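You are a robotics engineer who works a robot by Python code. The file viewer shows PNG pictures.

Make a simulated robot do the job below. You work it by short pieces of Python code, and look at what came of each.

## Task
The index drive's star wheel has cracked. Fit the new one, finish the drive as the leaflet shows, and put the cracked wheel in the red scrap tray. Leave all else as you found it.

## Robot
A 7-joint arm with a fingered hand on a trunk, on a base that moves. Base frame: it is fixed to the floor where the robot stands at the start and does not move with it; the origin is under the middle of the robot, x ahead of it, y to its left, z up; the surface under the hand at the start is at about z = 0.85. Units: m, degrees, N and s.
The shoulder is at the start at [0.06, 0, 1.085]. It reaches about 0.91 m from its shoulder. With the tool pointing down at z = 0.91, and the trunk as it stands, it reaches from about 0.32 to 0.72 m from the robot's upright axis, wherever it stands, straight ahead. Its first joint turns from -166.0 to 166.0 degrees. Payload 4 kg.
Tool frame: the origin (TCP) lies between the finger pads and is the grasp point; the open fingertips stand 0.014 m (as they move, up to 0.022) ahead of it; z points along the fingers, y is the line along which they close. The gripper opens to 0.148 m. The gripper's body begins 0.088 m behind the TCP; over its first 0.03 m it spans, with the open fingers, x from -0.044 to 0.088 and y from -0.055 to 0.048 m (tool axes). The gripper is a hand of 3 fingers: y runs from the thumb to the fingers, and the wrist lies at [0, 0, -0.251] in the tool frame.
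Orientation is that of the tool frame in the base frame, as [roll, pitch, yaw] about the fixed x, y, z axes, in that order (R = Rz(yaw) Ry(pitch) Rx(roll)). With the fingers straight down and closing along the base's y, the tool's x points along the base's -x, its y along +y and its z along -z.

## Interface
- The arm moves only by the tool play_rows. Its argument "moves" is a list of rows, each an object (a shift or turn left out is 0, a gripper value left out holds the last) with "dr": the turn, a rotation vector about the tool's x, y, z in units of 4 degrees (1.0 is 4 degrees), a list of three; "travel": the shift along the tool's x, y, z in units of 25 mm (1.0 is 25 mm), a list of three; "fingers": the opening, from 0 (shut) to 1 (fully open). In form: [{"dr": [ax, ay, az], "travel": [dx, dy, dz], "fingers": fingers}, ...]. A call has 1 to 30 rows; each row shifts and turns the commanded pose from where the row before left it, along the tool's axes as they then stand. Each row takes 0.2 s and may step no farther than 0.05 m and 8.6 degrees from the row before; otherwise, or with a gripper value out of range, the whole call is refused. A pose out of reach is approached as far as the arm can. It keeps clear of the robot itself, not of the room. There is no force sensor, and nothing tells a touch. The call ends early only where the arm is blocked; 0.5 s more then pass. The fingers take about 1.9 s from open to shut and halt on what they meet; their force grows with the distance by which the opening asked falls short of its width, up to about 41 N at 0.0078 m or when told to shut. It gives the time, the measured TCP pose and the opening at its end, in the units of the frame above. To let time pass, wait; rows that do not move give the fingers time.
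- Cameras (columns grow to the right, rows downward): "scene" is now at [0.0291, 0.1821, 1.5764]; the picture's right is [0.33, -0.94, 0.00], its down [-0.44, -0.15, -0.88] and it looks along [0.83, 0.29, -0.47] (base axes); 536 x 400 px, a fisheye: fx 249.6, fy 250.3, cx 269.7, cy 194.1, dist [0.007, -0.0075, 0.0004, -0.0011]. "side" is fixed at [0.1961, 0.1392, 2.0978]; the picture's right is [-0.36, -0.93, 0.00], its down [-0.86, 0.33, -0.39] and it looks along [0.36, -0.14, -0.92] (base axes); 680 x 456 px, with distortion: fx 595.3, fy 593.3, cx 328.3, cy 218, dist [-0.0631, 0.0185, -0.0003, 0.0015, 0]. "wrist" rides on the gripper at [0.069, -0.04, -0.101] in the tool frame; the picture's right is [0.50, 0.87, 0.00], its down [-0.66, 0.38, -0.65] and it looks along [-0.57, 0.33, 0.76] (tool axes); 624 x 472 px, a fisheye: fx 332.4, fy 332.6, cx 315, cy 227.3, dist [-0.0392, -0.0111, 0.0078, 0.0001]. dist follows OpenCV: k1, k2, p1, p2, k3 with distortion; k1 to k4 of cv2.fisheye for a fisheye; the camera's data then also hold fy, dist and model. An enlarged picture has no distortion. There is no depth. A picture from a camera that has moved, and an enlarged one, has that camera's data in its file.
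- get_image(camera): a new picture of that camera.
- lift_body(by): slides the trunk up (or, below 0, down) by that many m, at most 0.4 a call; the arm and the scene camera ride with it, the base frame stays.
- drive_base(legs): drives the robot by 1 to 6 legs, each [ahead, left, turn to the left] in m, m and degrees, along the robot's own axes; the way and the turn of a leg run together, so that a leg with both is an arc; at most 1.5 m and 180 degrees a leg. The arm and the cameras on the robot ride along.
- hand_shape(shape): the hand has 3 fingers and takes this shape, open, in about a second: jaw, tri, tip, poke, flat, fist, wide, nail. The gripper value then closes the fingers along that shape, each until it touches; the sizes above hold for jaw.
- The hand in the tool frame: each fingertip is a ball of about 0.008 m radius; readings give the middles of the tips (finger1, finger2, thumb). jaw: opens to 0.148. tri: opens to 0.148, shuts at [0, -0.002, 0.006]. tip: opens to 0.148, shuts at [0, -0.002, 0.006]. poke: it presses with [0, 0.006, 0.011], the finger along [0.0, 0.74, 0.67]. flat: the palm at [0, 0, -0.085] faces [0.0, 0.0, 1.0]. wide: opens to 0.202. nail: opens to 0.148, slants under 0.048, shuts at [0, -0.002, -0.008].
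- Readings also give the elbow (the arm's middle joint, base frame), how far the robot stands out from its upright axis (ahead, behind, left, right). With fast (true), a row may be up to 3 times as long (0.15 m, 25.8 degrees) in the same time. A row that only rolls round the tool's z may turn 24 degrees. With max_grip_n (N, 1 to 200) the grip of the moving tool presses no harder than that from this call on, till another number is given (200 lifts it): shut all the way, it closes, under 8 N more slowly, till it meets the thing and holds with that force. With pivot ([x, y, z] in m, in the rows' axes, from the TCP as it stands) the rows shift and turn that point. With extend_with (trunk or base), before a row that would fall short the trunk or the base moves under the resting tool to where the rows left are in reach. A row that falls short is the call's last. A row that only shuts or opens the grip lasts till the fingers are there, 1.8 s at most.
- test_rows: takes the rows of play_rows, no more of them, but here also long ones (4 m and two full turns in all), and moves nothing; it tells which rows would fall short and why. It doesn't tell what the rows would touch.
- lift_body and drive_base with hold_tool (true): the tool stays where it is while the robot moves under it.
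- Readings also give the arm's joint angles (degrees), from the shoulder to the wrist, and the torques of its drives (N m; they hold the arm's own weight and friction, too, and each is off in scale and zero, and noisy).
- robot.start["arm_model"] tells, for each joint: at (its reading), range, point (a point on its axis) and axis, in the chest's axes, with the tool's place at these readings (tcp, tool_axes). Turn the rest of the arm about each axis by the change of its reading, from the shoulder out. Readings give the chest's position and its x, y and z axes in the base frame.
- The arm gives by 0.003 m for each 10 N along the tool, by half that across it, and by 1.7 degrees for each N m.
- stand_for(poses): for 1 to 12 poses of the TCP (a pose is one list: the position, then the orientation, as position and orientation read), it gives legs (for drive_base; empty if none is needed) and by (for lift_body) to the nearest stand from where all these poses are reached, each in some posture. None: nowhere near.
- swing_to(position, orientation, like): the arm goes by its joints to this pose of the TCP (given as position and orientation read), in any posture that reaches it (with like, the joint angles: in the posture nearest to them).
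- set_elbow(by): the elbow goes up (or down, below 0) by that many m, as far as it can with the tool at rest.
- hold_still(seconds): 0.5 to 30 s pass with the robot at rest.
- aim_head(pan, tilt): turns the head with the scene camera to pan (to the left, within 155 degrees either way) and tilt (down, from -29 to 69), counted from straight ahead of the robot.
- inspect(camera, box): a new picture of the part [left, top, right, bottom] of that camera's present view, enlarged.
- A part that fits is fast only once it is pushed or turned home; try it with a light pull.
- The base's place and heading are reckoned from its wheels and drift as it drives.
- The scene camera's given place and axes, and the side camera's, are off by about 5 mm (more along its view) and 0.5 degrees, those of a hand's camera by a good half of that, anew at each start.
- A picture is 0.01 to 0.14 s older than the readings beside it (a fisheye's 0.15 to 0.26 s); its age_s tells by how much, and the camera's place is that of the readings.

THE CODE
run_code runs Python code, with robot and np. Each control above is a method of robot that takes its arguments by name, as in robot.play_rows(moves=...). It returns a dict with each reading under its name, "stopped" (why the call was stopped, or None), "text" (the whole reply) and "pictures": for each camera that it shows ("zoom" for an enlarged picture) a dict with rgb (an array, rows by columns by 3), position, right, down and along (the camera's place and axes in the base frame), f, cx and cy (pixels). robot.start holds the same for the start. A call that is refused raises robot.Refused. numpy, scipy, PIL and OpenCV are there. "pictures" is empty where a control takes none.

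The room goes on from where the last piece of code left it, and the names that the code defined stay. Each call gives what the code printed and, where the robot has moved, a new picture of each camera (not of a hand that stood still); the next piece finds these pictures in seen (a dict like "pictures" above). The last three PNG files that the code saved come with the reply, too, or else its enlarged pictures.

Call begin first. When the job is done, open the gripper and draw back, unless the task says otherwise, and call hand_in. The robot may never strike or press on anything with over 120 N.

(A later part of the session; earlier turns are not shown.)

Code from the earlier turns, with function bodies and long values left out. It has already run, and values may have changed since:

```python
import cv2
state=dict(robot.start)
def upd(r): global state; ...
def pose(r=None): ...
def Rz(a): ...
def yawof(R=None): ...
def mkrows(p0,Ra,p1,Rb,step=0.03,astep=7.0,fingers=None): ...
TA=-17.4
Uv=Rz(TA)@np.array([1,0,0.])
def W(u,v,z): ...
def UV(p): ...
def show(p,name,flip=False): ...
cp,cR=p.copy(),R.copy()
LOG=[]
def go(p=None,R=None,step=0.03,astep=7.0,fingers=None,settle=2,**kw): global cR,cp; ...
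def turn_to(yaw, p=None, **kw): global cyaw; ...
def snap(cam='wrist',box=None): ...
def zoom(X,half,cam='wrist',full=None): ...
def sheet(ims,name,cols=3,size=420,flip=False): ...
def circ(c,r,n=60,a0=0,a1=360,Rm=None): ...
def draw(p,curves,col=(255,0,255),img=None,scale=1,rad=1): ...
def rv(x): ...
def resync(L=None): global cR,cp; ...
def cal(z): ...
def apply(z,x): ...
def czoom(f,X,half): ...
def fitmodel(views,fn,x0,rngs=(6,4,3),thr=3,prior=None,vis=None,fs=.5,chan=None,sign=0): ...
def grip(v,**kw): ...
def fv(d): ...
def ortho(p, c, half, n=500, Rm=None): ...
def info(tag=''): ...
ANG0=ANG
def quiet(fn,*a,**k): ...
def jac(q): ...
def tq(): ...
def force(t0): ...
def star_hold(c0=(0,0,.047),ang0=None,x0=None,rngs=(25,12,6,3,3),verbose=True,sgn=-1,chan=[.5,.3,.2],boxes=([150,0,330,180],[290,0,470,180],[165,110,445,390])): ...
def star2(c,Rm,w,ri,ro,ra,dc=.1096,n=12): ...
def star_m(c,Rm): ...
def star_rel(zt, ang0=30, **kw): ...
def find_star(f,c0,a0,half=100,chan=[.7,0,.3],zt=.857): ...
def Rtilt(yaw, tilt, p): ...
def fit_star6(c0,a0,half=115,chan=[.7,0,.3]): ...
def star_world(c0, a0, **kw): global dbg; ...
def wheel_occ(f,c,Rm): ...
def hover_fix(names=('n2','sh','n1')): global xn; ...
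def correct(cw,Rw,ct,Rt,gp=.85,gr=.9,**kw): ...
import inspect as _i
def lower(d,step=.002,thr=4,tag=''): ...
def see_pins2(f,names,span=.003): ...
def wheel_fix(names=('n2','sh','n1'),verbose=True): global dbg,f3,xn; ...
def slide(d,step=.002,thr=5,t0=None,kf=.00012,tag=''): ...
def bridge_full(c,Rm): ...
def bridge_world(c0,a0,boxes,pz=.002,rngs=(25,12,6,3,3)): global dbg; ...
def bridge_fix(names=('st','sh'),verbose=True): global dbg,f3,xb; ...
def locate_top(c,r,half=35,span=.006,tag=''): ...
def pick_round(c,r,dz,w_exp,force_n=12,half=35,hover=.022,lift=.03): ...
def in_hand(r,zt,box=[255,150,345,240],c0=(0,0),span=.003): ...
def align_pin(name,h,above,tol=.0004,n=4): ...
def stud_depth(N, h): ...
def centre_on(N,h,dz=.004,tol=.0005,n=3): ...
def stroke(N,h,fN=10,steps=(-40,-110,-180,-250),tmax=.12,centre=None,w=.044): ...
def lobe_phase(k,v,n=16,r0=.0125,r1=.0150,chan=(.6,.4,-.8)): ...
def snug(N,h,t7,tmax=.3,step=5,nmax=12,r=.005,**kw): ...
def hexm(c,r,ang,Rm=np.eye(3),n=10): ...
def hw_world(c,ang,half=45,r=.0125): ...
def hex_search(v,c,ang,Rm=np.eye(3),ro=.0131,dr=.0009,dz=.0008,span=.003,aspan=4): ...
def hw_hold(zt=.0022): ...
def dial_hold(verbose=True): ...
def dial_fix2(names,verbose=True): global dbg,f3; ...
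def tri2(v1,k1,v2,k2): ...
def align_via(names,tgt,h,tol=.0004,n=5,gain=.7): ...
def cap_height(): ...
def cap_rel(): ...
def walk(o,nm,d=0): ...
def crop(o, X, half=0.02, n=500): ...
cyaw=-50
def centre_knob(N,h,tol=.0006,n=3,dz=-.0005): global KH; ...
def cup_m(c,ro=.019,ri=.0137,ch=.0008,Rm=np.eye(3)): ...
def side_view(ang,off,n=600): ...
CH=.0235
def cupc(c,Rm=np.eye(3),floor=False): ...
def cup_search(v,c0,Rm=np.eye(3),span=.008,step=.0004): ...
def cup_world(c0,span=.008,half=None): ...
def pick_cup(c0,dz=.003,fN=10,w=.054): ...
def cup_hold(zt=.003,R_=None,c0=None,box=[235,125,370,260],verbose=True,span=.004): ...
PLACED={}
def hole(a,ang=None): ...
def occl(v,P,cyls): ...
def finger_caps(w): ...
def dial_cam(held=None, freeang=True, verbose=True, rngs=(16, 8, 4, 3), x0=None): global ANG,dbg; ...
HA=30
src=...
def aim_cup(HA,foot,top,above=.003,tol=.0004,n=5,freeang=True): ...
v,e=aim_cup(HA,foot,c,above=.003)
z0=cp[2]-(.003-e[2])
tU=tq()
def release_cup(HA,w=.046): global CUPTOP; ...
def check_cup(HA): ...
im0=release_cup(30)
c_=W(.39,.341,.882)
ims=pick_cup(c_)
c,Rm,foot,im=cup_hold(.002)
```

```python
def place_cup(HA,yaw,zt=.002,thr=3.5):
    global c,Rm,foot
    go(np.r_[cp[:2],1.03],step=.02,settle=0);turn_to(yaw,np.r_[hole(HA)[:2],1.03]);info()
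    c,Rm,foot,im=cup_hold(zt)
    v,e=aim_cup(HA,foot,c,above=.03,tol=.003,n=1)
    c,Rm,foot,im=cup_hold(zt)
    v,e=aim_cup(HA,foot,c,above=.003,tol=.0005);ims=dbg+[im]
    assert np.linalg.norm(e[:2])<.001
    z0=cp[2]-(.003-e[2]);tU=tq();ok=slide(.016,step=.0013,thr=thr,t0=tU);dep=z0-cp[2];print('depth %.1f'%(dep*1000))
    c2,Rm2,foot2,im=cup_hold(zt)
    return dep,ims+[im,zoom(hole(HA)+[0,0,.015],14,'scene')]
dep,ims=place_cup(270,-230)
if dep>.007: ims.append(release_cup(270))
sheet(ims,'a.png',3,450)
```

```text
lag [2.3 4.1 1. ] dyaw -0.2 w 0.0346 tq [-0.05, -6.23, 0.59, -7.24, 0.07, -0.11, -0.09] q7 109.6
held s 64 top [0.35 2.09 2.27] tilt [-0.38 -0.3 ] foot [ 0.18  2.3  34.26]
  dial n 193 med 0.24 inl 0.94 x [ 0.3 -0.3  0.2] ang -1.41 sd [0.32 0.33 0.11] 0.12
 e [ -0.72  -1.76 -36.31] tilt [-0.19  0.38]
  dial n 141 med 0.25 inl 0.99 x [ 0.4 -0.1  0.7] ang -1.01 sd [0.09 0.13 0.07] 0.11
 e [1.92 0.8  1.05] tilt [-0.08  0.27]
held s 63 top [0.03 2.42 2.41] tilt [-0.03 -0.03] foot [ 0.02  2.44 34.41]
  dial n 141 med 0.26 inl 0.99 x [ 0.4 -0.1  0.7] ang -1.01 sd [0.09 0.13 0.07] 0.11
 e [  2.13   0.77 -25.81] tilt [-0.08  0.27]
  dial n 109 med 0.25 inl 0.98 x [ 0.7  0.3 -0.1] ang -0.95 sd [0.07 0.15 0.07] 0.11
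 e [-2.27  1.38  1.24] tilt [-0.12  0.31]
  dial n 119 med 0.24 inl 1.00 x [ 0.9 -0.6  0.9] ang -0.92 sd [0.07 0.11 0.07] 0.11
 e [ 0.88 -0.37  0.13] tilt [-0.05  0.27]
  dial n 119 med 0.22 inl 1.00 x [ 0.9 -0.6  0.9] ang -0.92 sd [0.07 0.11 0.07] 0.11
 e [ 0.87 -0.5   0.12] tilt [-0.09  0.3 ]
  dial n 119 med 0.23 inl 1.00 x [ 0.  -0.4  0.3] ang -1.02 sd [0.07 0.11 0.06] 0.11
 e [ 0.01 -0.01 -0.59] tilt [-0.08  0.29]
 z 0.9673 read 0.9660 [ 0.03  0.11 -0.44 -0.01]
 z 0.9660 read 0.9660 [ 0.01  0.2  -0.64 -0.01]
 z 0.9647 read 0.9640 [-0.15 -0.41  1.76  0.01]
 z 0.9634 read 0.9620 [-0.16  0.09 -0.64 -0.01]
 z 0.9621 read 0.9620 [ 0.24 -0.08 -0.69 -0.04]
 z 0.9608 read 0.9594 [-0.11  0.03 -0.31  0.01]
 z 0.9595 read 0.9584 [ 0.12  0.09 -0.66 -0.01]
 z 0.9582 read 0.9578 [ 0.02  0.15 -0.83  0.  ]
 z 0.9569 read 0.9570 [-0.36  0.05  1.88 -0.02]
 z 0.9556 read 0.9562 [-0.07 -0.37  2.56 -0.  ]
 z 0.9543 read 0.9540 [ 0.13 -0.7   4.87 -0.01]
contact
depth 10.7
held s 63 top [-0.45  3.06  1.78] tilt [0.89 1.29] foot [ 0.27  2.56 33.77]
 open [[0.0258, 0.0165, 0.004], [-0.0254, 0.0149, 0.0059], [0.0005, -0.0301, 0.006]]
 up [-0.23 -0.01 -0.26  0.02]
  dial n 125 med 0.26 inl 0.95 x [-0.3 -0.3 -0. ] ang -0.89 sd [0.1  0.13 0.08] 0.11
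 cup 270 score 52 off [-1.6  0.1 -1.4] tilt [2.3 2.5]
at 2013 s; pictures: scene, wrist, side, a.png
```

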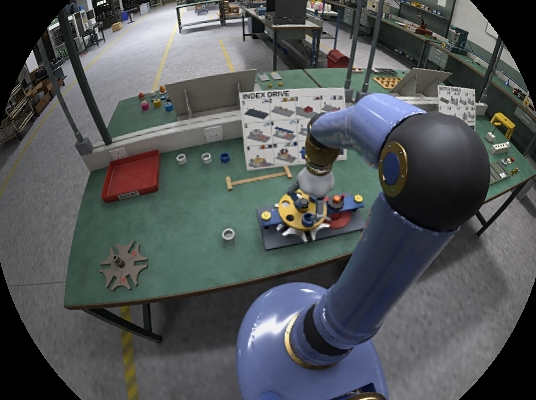

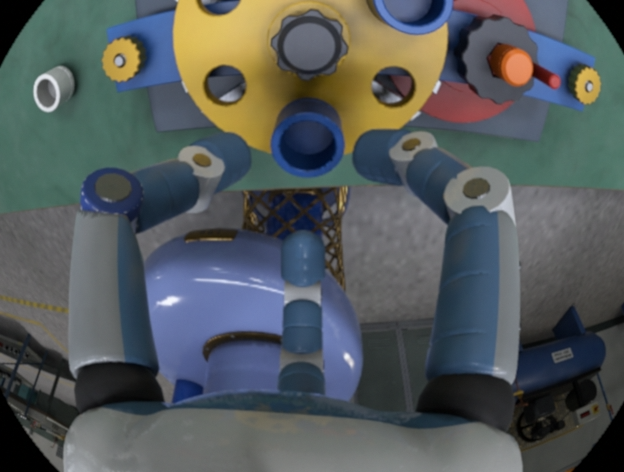

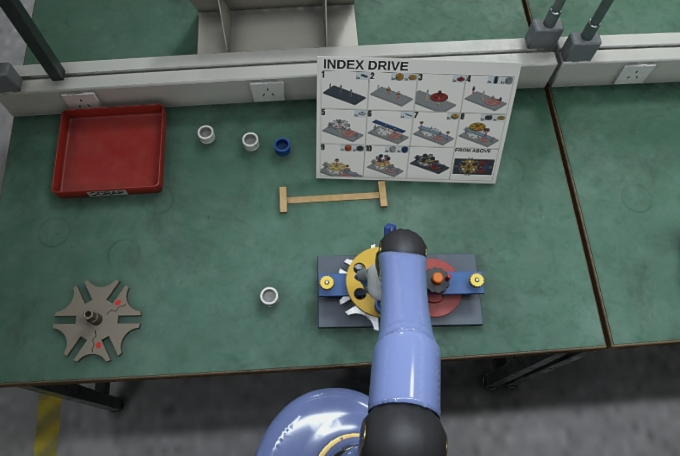

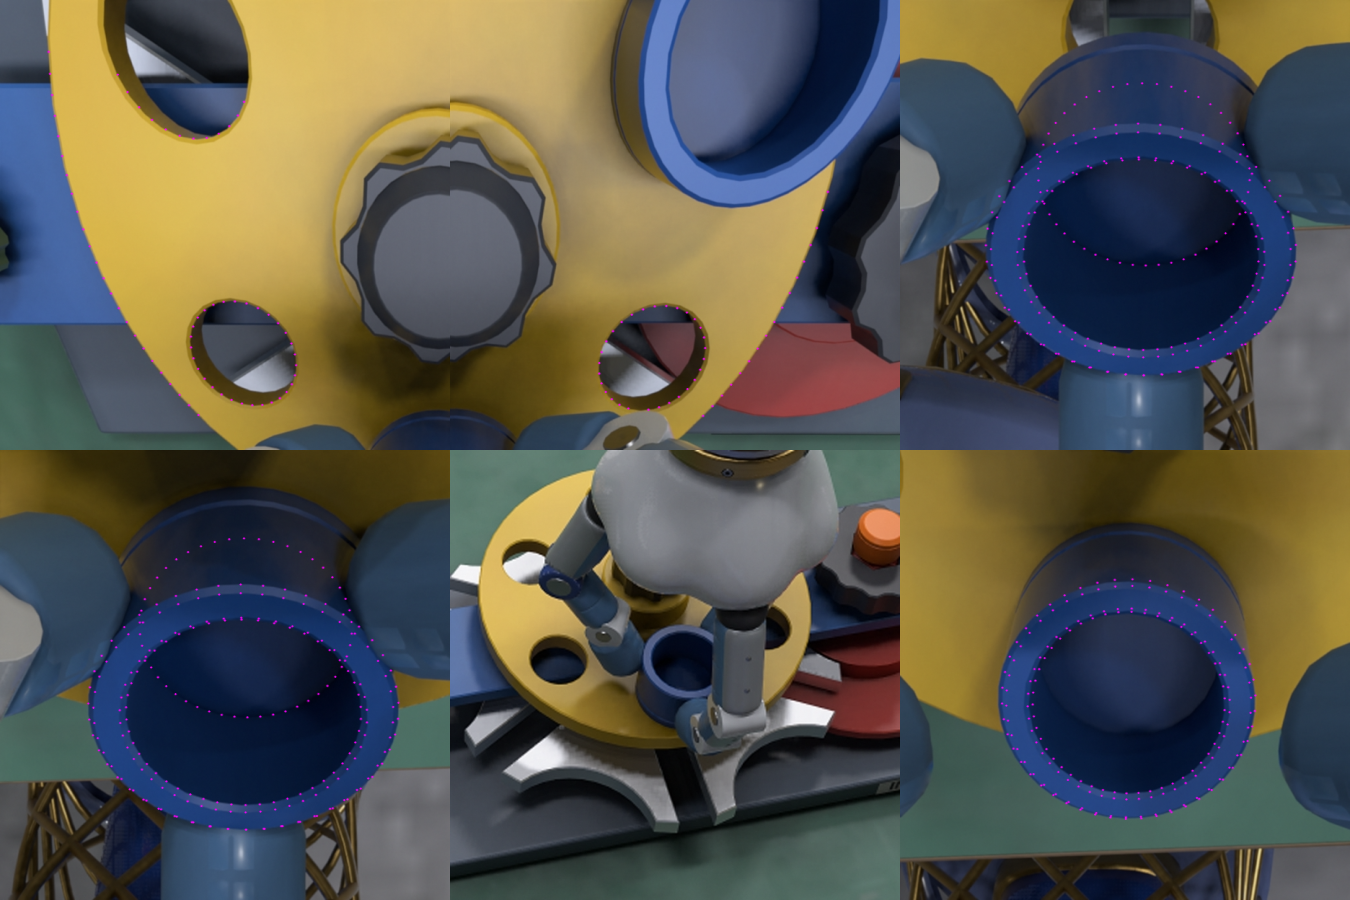

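```python
go(np.r_[cp[:2],1.06]);turn_to(-50,W(.50,.16,1.10));info()
upd(robot.aim_head(pan=55,tilt=69));fs=snap('scene');upd(robot.aim_head(pan=-15,tilt=50))
print(TA,Uv,UV(np.r_[state['robot x, y, heading'][:2],0]))
img=cv2.resize(fs['rgb'],None,fx=2.2,fy=2.2,interpolation=cv2.INTER_CUBIC)
for u_ in np.arange(-.2,1.01,.1):
    img=draw(fs,[np.array([W(u_,v_,0) for v_ in np.arange(.3,1.61,.1)])],col=(255,0,255) if abs(u_-.4)>.01 else (0,255,0),img=img,scale=2.2,rad=2)
for v_ in (.5,1.0,1.5): img=draw(fs,[np.array([W(u_,v_,0) for u_ in np.arange(-.2,1.01,.02)])],col=(255,255,0),img=img,scale=2.2,rad=1)
show(img,'a.png')
```

```text
lag [ 0.   1.  -2.8] dyaw 0.1 w 0.0459 tq [0.01, -7.8, 2.23, -7.33, 0.01, -0.06, -0.03] q7 -38.3
-17.4 [ 0.9542 -0.299   0.    ] [0.0543 0.1427 0.    ]
at 2024 s; pictures: scene, wrist, side, a.png
```

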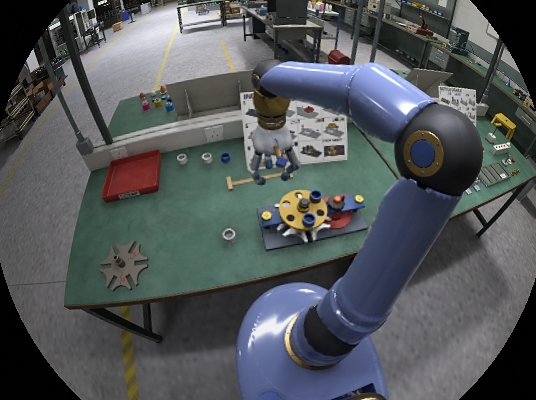

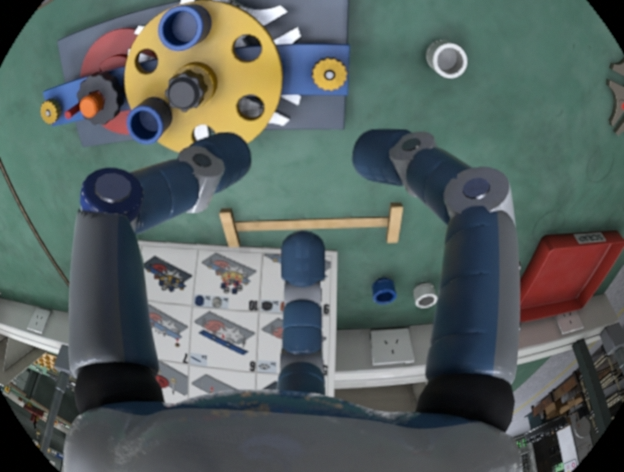

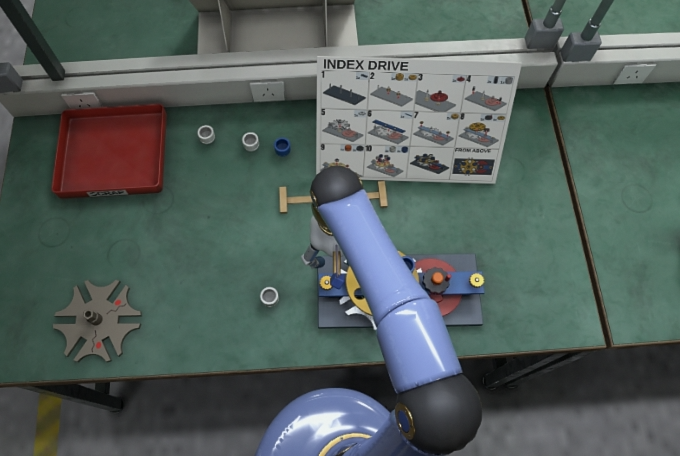

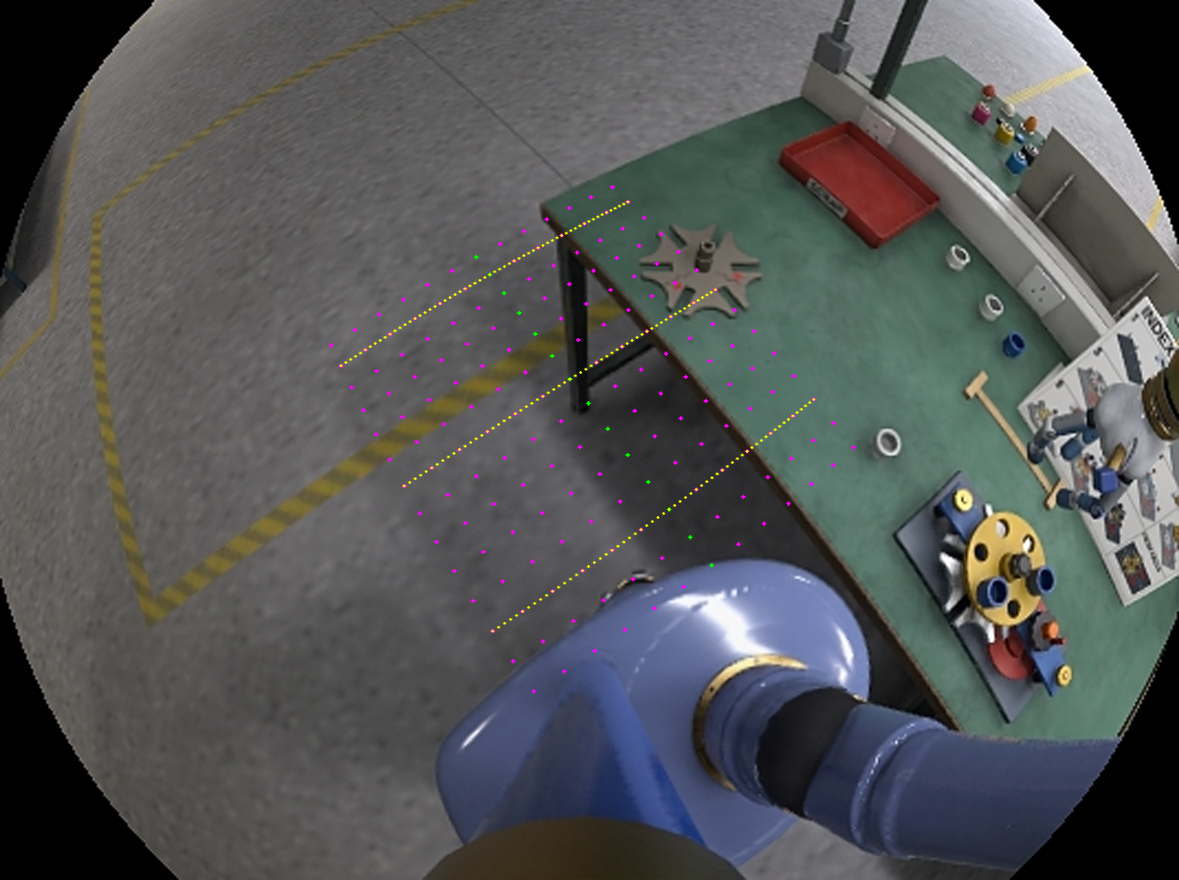

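```python
grip(1.0);turn_to(-150,W(.36,.55,1.02));info()
f=cal(snap());img=cv2.resize(f['rgb'],None,fx=2,fy=2,interpolation=cv2.INTER_CUBIC)
for u_ in (.235,.285,.335): img=draw(f,[np.array([W(u_,.143,z_) for z_ in np.arange(.5,1.11,.025)])],col=(255,0,255),img=img,scale=2,rad=2)
img=draw(f,[np.array([W(u_,.143,.85) for u_ in np.arange(.05,.34,.01)])],col=(255,255,0),img=img,scale=2,rad=2)
show(img,'a.png',flip=True);show(zoom(W(.28,.143,.85),70),'b.png',flip=True)
```

```text
lag [-1.1  1.7 -0.4] dyaw -0.3 w 0.1479 tq [-0.1, -18.53, 2.86, -7.72, 0.04, -0.17, -0.08] q7 120.5
at 2030 s; pictures: scene, wrist, side, a.png, b.png
```

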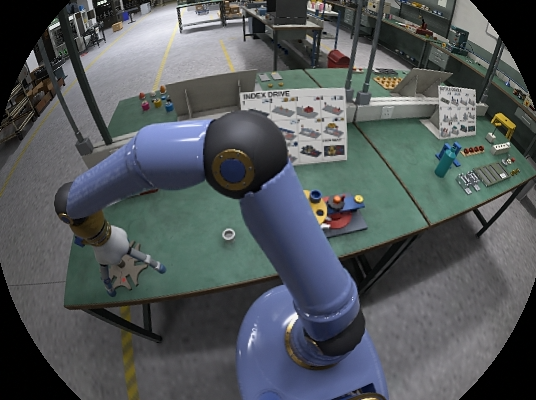

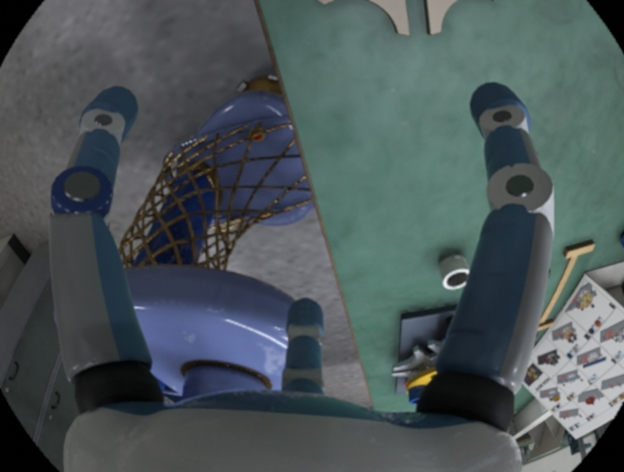

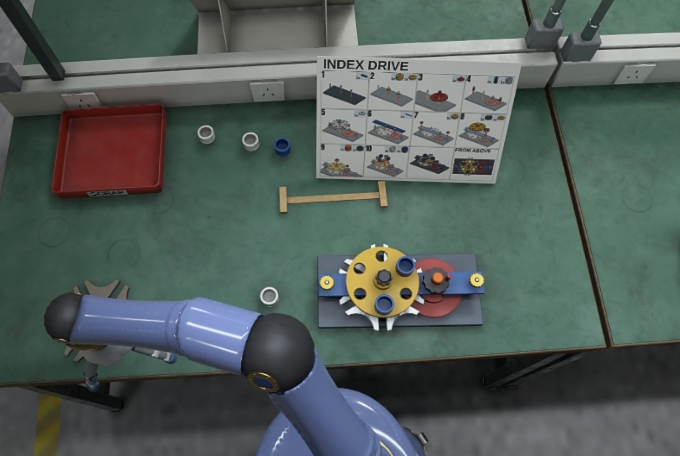

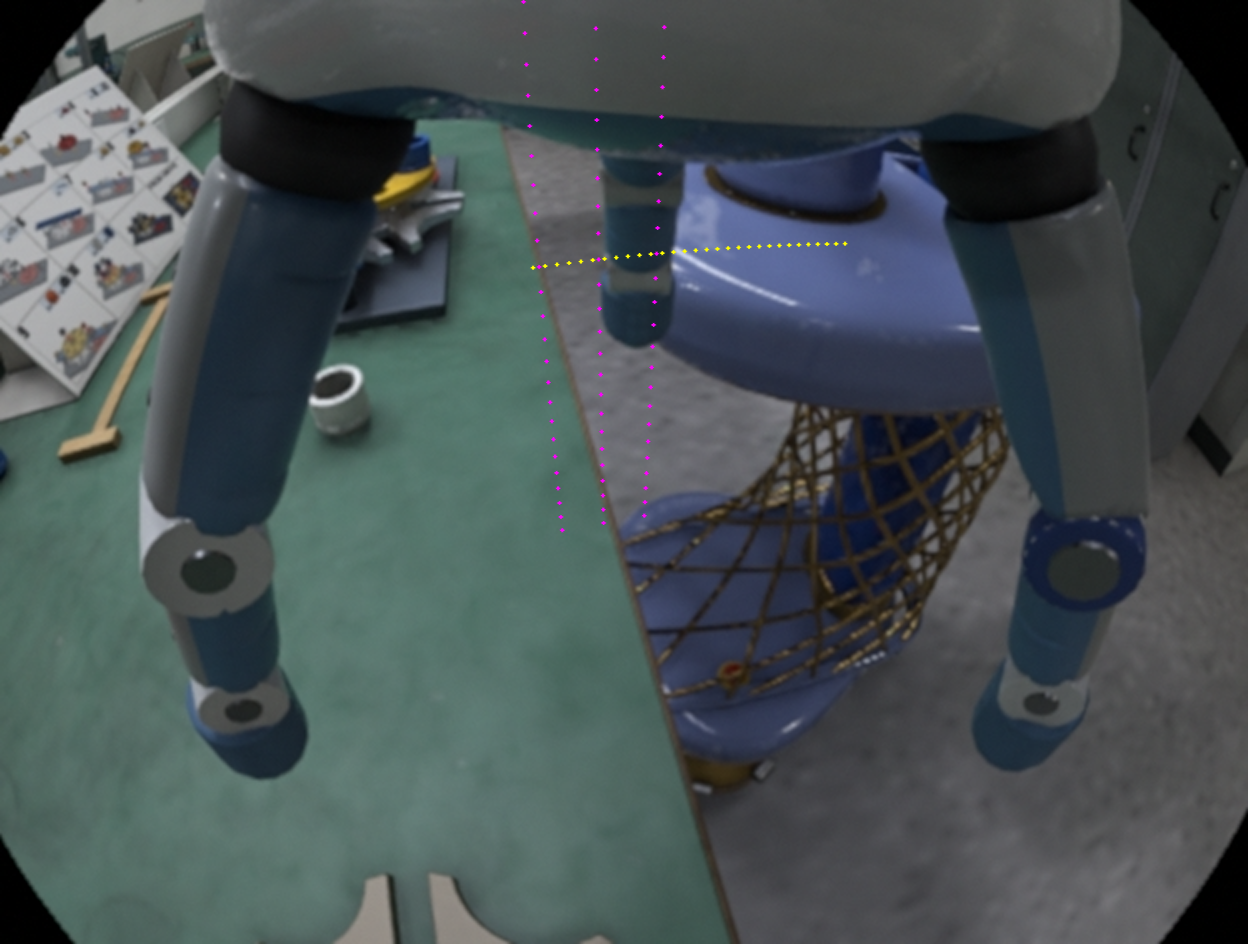

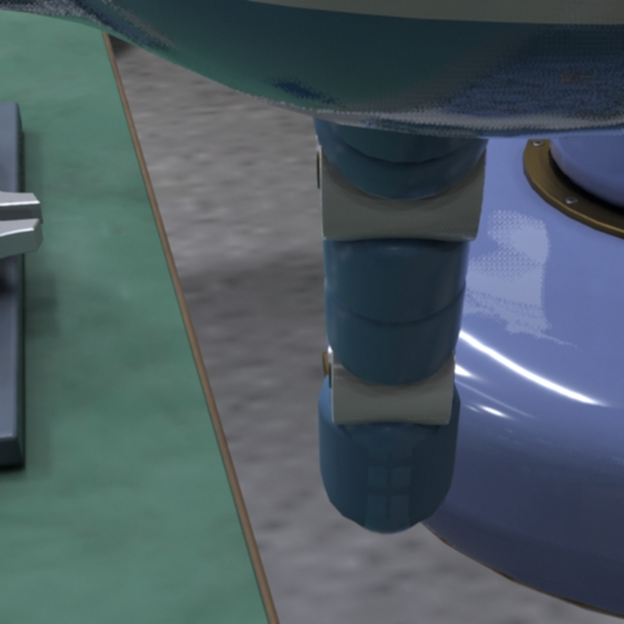

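```python
turn_to(-122,W(.35,.55,1.02));f=cal(snap());z=czoom(f,W(.28,.143,.83),70);img=z['rgb'].copy()
for u_ in (.235,.255,.275,.295,.315,.335): img=draw(z,[np.array([W(u_,.143,z_) for z_ in np.arange(.7,1.0,.01)])],col=(255,0,255),img=img,rad=1.5)
img=draw(z,[np.array([W(u_,.143,.85) for u_ in np.arange(.05,.34,.005)])],col=(255,255,0),img=img,rad=1.5)
show(img,'a.png',flip=True);print(UV(f['position']))
```

```text
[0.3342 0.6251 1.1204]
at 2031 s; pictures: scene, wrist, side, a.png
```

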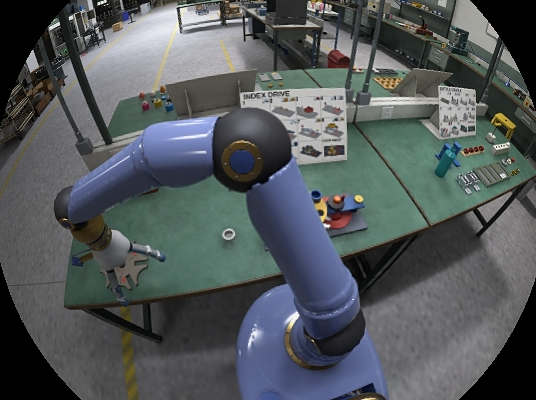

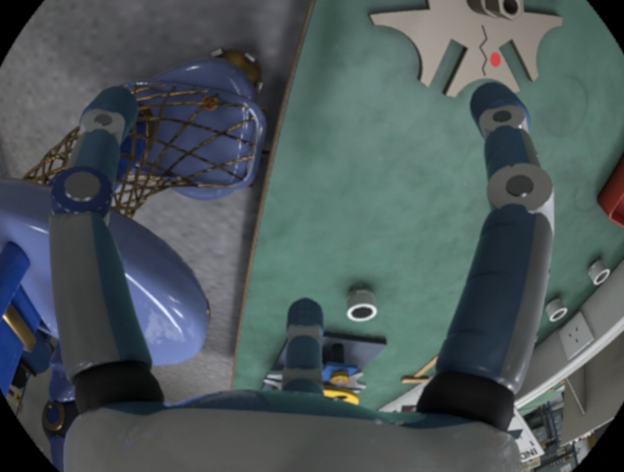

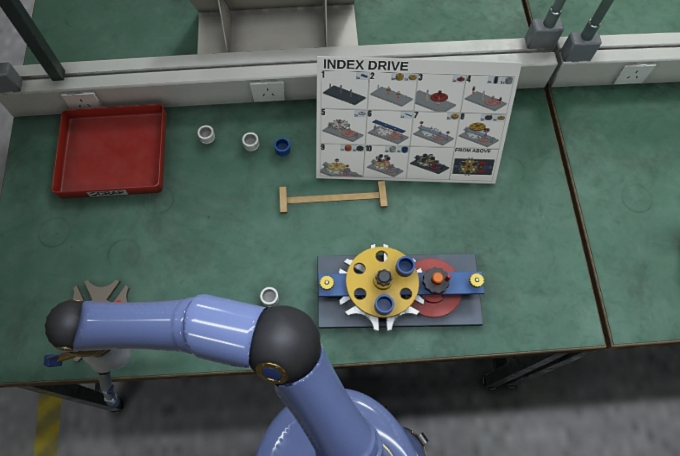

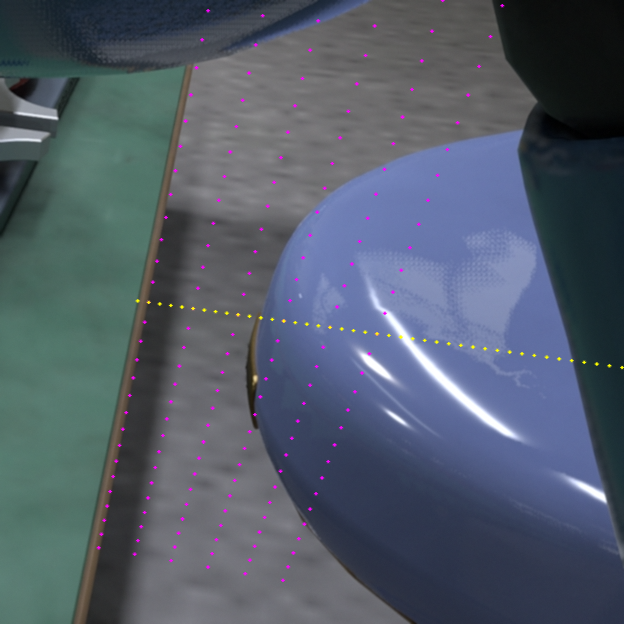

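```python
grip(fv(.06));turn_to(-50,W(.50,.22,1.12))
b0=np.array(state['robot x, y, heading']);p0,R0_=pose();rel=(Rz(b0[2]).T@(cp-np.r_[b0[:2],0]),Rz(b0[2]).T@cR)
def rebase():
    global cp,cR,cyaw
    LOG.clear();cp,cR=pose();cyaw=round(yawof(cR),1);print('base',state['robot x, y, heading'],UV(np.r_[state['robot x, y, heading'][:2],0]).round(4),'cp',cp,'yaw',cyaw)
r=upd(robot.drive_base(legs=[[0,.255,0]]));print(r['text'][:400]);rebase()
turn_to(-50,cp+[0,0,-.005]);go(cp+[0,0,-.005]);go(cp+[0,0,-.005]);resync()
grip(1.0);turn_to(-122,W(.35,.78,1.04));f=cal(snap());bu=UV(np.r_[state['robot x, y, heading'][:2],0])
def gap_view():
    f=cal(snap());bu=UV(np.r_[state['robot x, y, heading'][:2],0]);z=czoom(f,W(.3,bu[1],.83),70);img=z['rgb'].copy()
    for u_ in (.275,.295,.315,.335): img=draw(z,[np.array([W(u_,bu[1],z_) for z_ in np.arange(.7,1.0,.01)])],col=(255,0,255),img=img,rad=1.5)
    img=draw(z,[np.array([W(u_,bu[1],.85) for u_ in np.arange(.05,.34,.005)])],col=(255,255,0),img=img,rad=1.5);return img
show(gap_view(),'a.png',flip=True)
```

```text
time: 2038.4
position: [0.6187, 0.298, 1.1174]
orientation: [-179.9, -0.1, 129.6]
grip_width: 0.06
shape: tri
fingertips: [[0.032, 0.0177, 0.0059], [-0.0331, 0.0192, 0.005], [0.0, -0.0379, 0.0065]]
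joint angles: [56.3, 30.5, 92.4, 99.4, -30.6, 83.3, -17.0]
joint torques: [0.6, -10.57, 4.34, -6.97, 0.12, -0.04, -0.1]
elbow: [0.3125, 0.1891, 1.3752]
trunk travel left (down, up): [-0.52, 0.07]
robot 
base [0.1745, 0.3612, -18.0] [0.0585 0.3969 0.    ] cp [0.6187 0.298  1.1174] yaw -50.4
resync 3 [-0.679   0.4344 -0.3   ] [0.0121 0.1409 0.2001]
at 2045 s; pictures: scene, wrist, side, a.png
```

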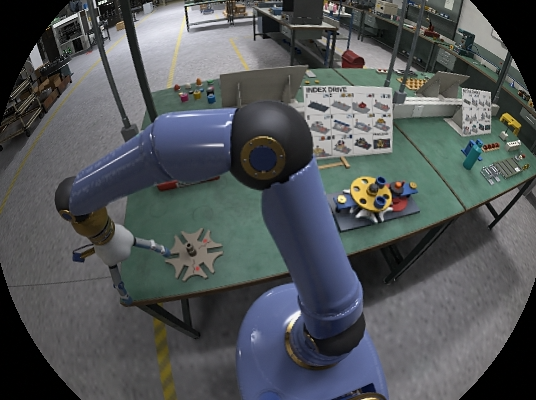

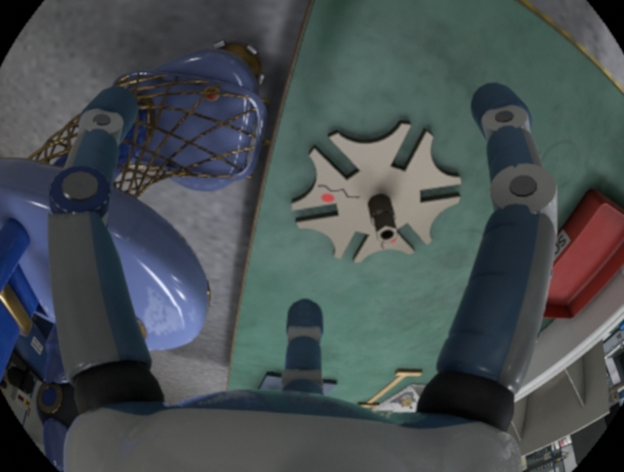

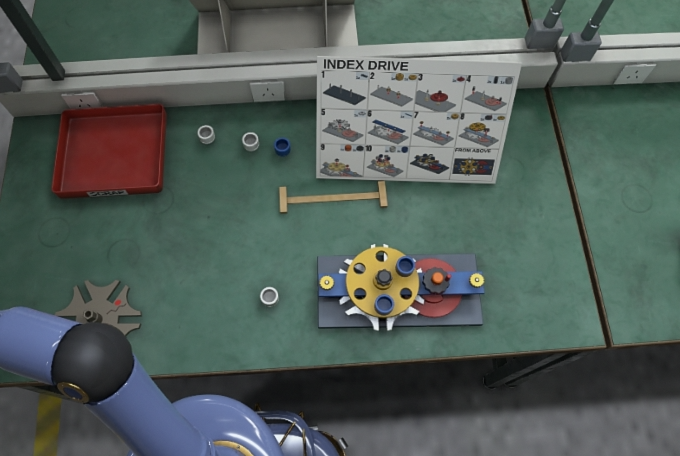

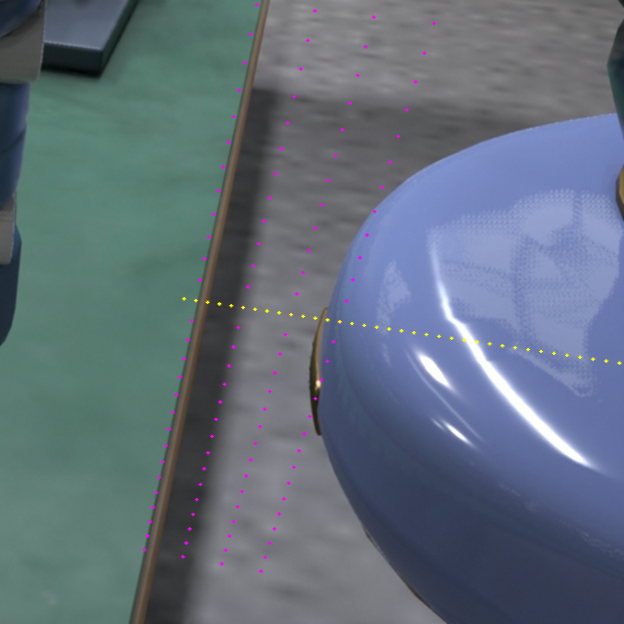

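```python
print(state['chest position'],state['chest axes'])
r=upd(robot.drive_base(legs=[[.028,0,0]]));rebase();print(state['chest position'])
turn_to(-122,W(.35,.78,1.04));im=gap_view();show(im,'a.png',flip=True)
grip(fv(.06));turn_to(-50,W(.60,.40,1.06));go(cp+[0,0,-.005]);go(cp+[0,0,-.005]);resync();info()
def reach(p,R):
    rows=mkrows(cp,cR,np.array(p),R,step=.2,astep=40);r=robot.test_rows(moves=rows);return r['text']
for uv in ((.852,.254),(.868,.331),(.897,.436)):
    for t in (10,15,20,25,30):
        p=W(*uv,.876);tx=reach(p,Rtilt(-50,t,p));print(uv,t,tx[:150].replace('\n',' | '))
```

```text
[0.173, 0.3627, 1.0848] [[0.9516, -0.3074, -0.0002], [0.3074, 0.9516, -0.0001], [0.0002, 0.0001, 1.0]]
base [0.2009, 0.3502, -17.8] [0.087  0.3943 0.    ] cp [0.5973 0.6322 1.0388] yaw -122.0
[0.2018, 0.3534, 1.0856]
resync 4 [-2.0871  0.7516  1.3764] [-0.1358 -0.1696 -0.1498]
 lag [-0.4 -0.4 -0.4] dyaw -0.1 w 0.0603 tq [0.19, -17.1, 4.46, -7.1, 0.09, 0.15, -0.09] q7 -28.7
(0.852, 0.254) 10 would fall short: row 2 (row 2: the arm is stretched; short by 0.023 m and 1.0 degrees; no clear posture reaches the last pose from here; it does with
(0.852, 0.254) 15 every row is in reach | fingertips at the last pose, as now bent (base frame): [[0.884, 0.024, 0.864], [0.925, -0.026, 0.88], [0.862, -0.038, 0.867]]
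(0.852, 0.254) 20 every row is in reach | fingertips at the last pose, as now bent (base frame): [[0.885, 0.023, 0.863], [0.925, -0.026, 0.883], [0.863, -0.038, 0.866]]
(0.852, 0.254) 25 every row is in reach | fingertips at the last pose, as now bent (base frame): [[0.886, 0.023, 0.861], [0.924, -0.025, 0.887], [0.863, -0.039, 0.865]]
(0.852, 0.254) 30 every row is in reach | fingertips at the last pose, as now bent (base frame): [[0.888, 0.022, 0.859], [0.923, -0.025, 0.89], [0.864, -0.039, 0.864]]
(0.868, 0.331) 10 would fall short: row 2 (row 2: the arm is stretched; short by 0.029 m and 1.0 degrees; no clear posture reaches the last pose from here; it does with
(0.868, 0.331) 15 every row is in reach | fingertips at the last pose, as now bent (base frame): [[0.922, 0.093, 0.865], [0.963, 0.043, 0.88], [0.9, 0.031, 0.866]]
(0.868, 0.331) 20 every row is in reach | fingertips at the last pose, as now bent (base frame): [[0.923, 0.092, 0.864], [0.963, 0.043, 0.883], [0.901, 0.03, 0.864]]
(0.868, 0.331) 25 every row is in reach | fingertips at the last pose, as now bent (base frame): [[0.924, 0.092, 0.862], [0.962, 0.043, 0.887], [0.902, 0.03, 0.863]]
(0.868, 0.331) 30 every row is in reach | fingertips at the last pose, as now bent (base frame): [[0.926, 0.091, 0.861], [0.961, 0.044, 0.89], [0.903, 0.03, 0.862]]
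(0.897, 0.436) 10 would fall short: row 2 (row 2: the arm is stretched; short by 0.067 m and 2.0 degrees; no clear posture reaches the last pose from here; it does with
(0.897, 0.436) 15 would fall short: row 2 (row 2: the arm is stretched; short by 0.038 m and 2.0 degrees; no clear posture reaches the last pose from here; it does with
(0.897, 0.436) 20 would fall short: row 2 (row 2: the arm is stretched; short by 0.006 m and 0.0 degrees; no clear posture reaches the last pose from here; it does with
(0.897, 0.436) 25 every row is in reach | fingertips at the last pose, as now bent (base frame): [[0.983, 0.184, 0.864], [1.021, 0.135, 0.887], [0.961, 0.122, 0.861]]
(0.897, 0.436) 30 every row is in reach | fingertips at the last pose, as now bent (base frame): [[0.984, 0.184, 0.863], [1.02, 0.135, 0.89], [0.963, 0.122, 0.86]]
at 2055 s; pictures: scene, wrist, side, a.png
```

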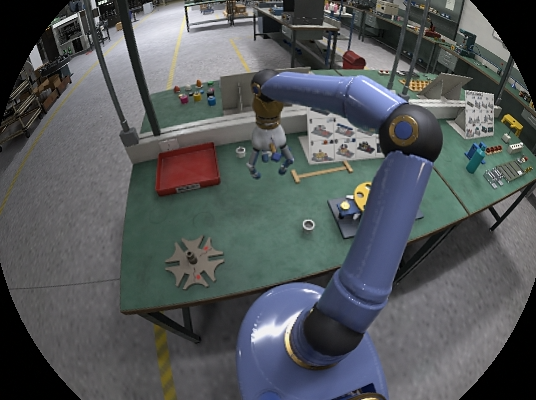

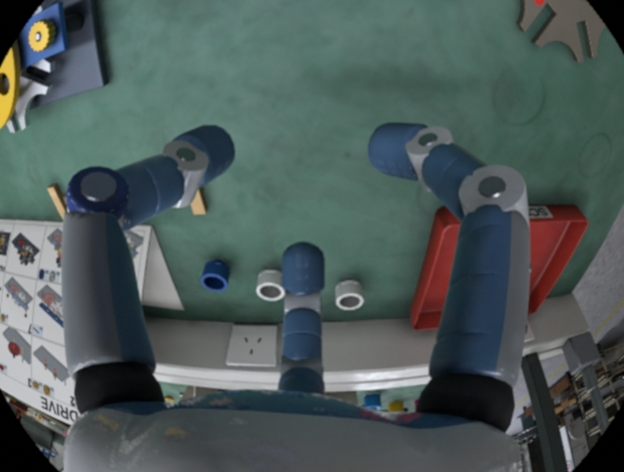

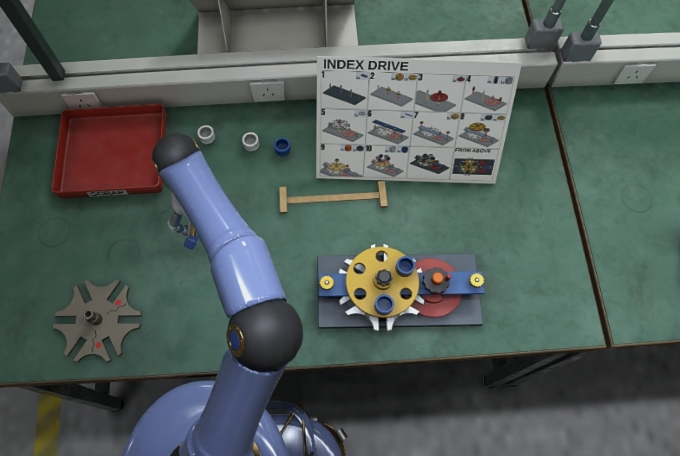

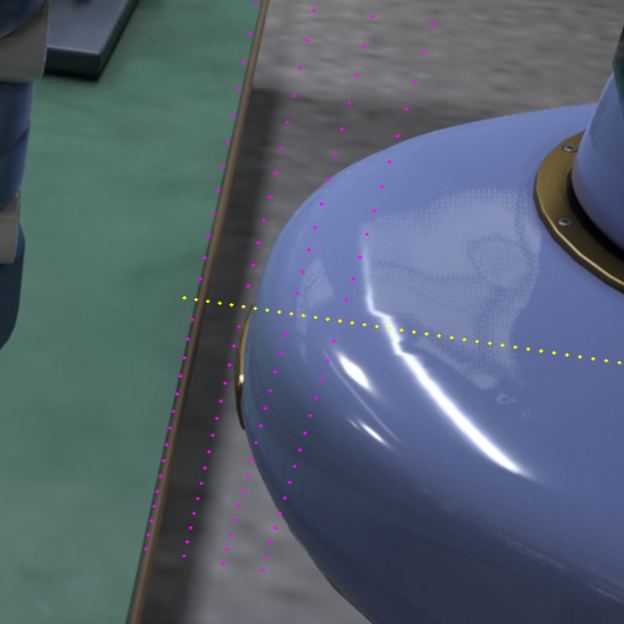

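```python
def hover_lean(c0,yaw,al,up=.07):
    R=Rtilt(yaw,al,c0);p=c0-R[:,2]*up
    go(p+[0,0,.03]-.03*Uv,R,step=.025,astep=4,settle=0);go(p,R,step=.015);info();return R
cw1=W(.868,.331,.882);Rl=hover_lean(cw1,-50,17.5,.08)
k,v,im,s=cup_world(cw1,.016,half=70);print(UV(k),s);cw1=k
f=cal(snap());o=ortho(f,W(.88,.33,.849),.17,850,Rz(TA-90))
for g in np.arange(-.15,.16,.05): cv2.line(o,(0,int(425-g*2500)),(850,int(425-g*2500)),(255,255,0),1);cv2.line(o,(int(425+g*2500),0),(int(425+g*2500),850),(255,255,0),1)
show(o,'a.png');show(im,'b.png')
```

```text
lag [-0.6 -0.8 -0.1] dyaw 0.1 w 0.0603 tq [0.35, -30.81, 4.13, -5.56, -0.02, -0.45, -0.05] q7 -44.0
[0.8698 0.3334 0.882 ] 100.0
at 2058 s; pictures: scene, wrist, side, a.png, b.png
```

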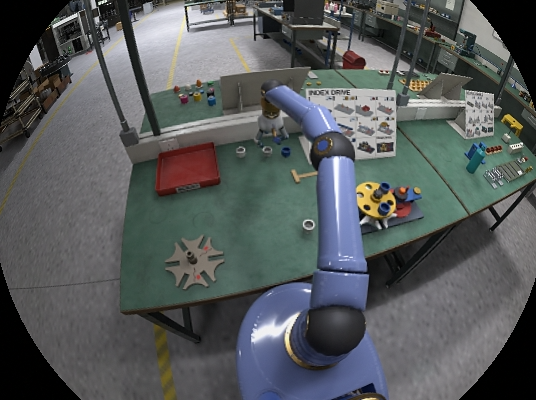

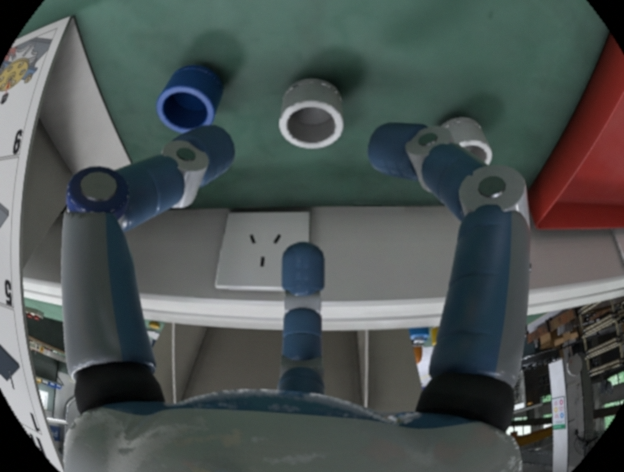

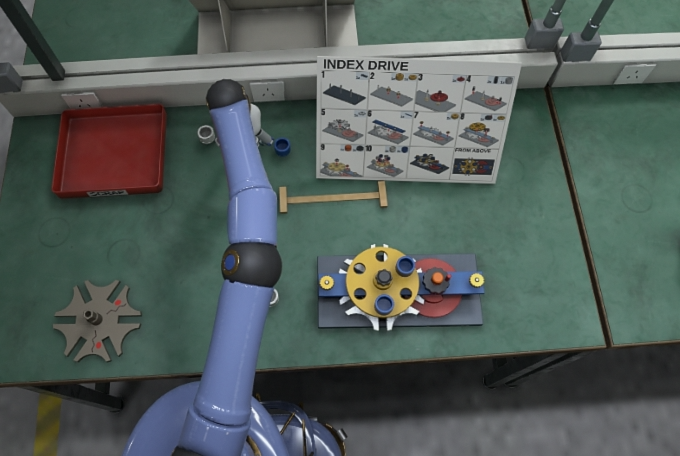

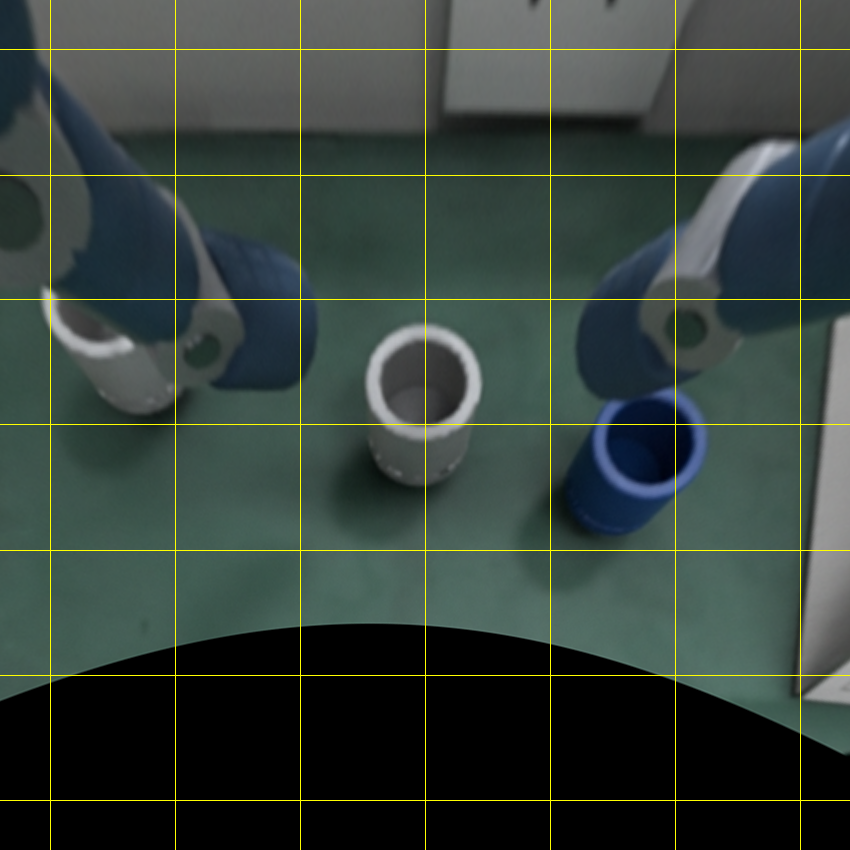

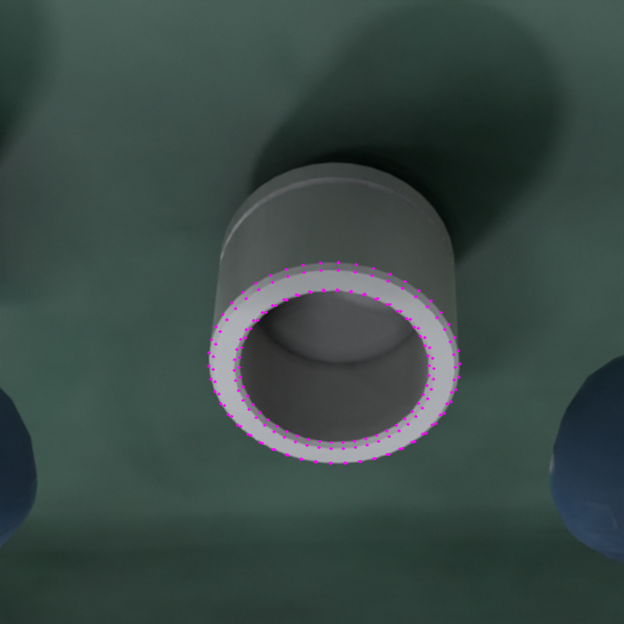

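```python
def cup_world3(c0,span=.005):
    f=cal(snap());half=int(min(110,332*.034/np.linalg.norm(c0-f['position'])));v=czoom(f,np.array(c0)-[0,0,.006],half)
    k,s=cup_search(v,c0,span=span,step=.0003);assert s>25,'no cup'
    k=quiet(fitmodel,[v],lambda x:cupc(x),k,(6,4,3),thr=1.2,prior=[.002,.002,.001])
    return k,v,draw(v,cupc(k)+[circ(k-[0,0,CH],.019,40)],rad=1.2),s
def lean_target(k,R,al,d):
    z=R[:,2];out=np.r_[z[:2],0];out/=np.linalg.norm(out)
    return k-[0,0,d]+out*.25*.028*np.sin(np.radians(al))**2-.0055*z
def go_down_lean(k,R,al,d):
    ims=[]
    for up,n in ((.036,3),(.014,1),(0,3)):
        for i in range(n+1):
            k,v,im,s=cup_world3(k);e=lean_target(k,R,al,d)+[0,0,up]-v['p'];print(' up',up,'k',UV(k).round(4),'e',(e*1000).round(1))
            if np.linalg.norm(e)<.0012 or i==n: break
            if i>0: assert np.linalg.norm(e)<.005
            t0=tq();go(cp+e*(1 if i==0 else .7),step=.008 if up>.03 else .004,settle=3)
            if up<.03:
                F=force(t0);print('   F',F);assert np.abs(F[:3]).max()<4,'contact'
        ims.append(im)
    return k,ims
grip(fv(.056))
cw1,ims=go_down_lean(cw1,Rl,17.5,.012)
sheet(ims+[zoom(cw1,14,'scene'),snap('wrist')],'a.png',3,450)
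```

```text
up 0.036 k [0.8701 0.3339 0.8817] e [ 25.2  -6.6 -47.2]
 up 0.036 k [0.8696 0.3343 0.8814] e [-0.5 -1.   0.1]
 up 0.014 k [0.8695 0.3344 0.8815] e [ -0.5  -1.  -21.7]
   F [ 0.01  0.68 -0.32 -0.03]
 up 0.014 k [0.8708 0.3348 0.8824] e [-0.5  0.8 -1.8]
 up 0 k [0.8708 0.3348 0.8824] e [ -0.5   0.8 -15.8]
   F [ 0.01 -0.04 -0.13 -0.01]
 up 0 k [0.8701 0.3346 0.8824] e [0.6 0.9 0.5]
at 2065 s; pictures: scene, wrist, side, a.png
```

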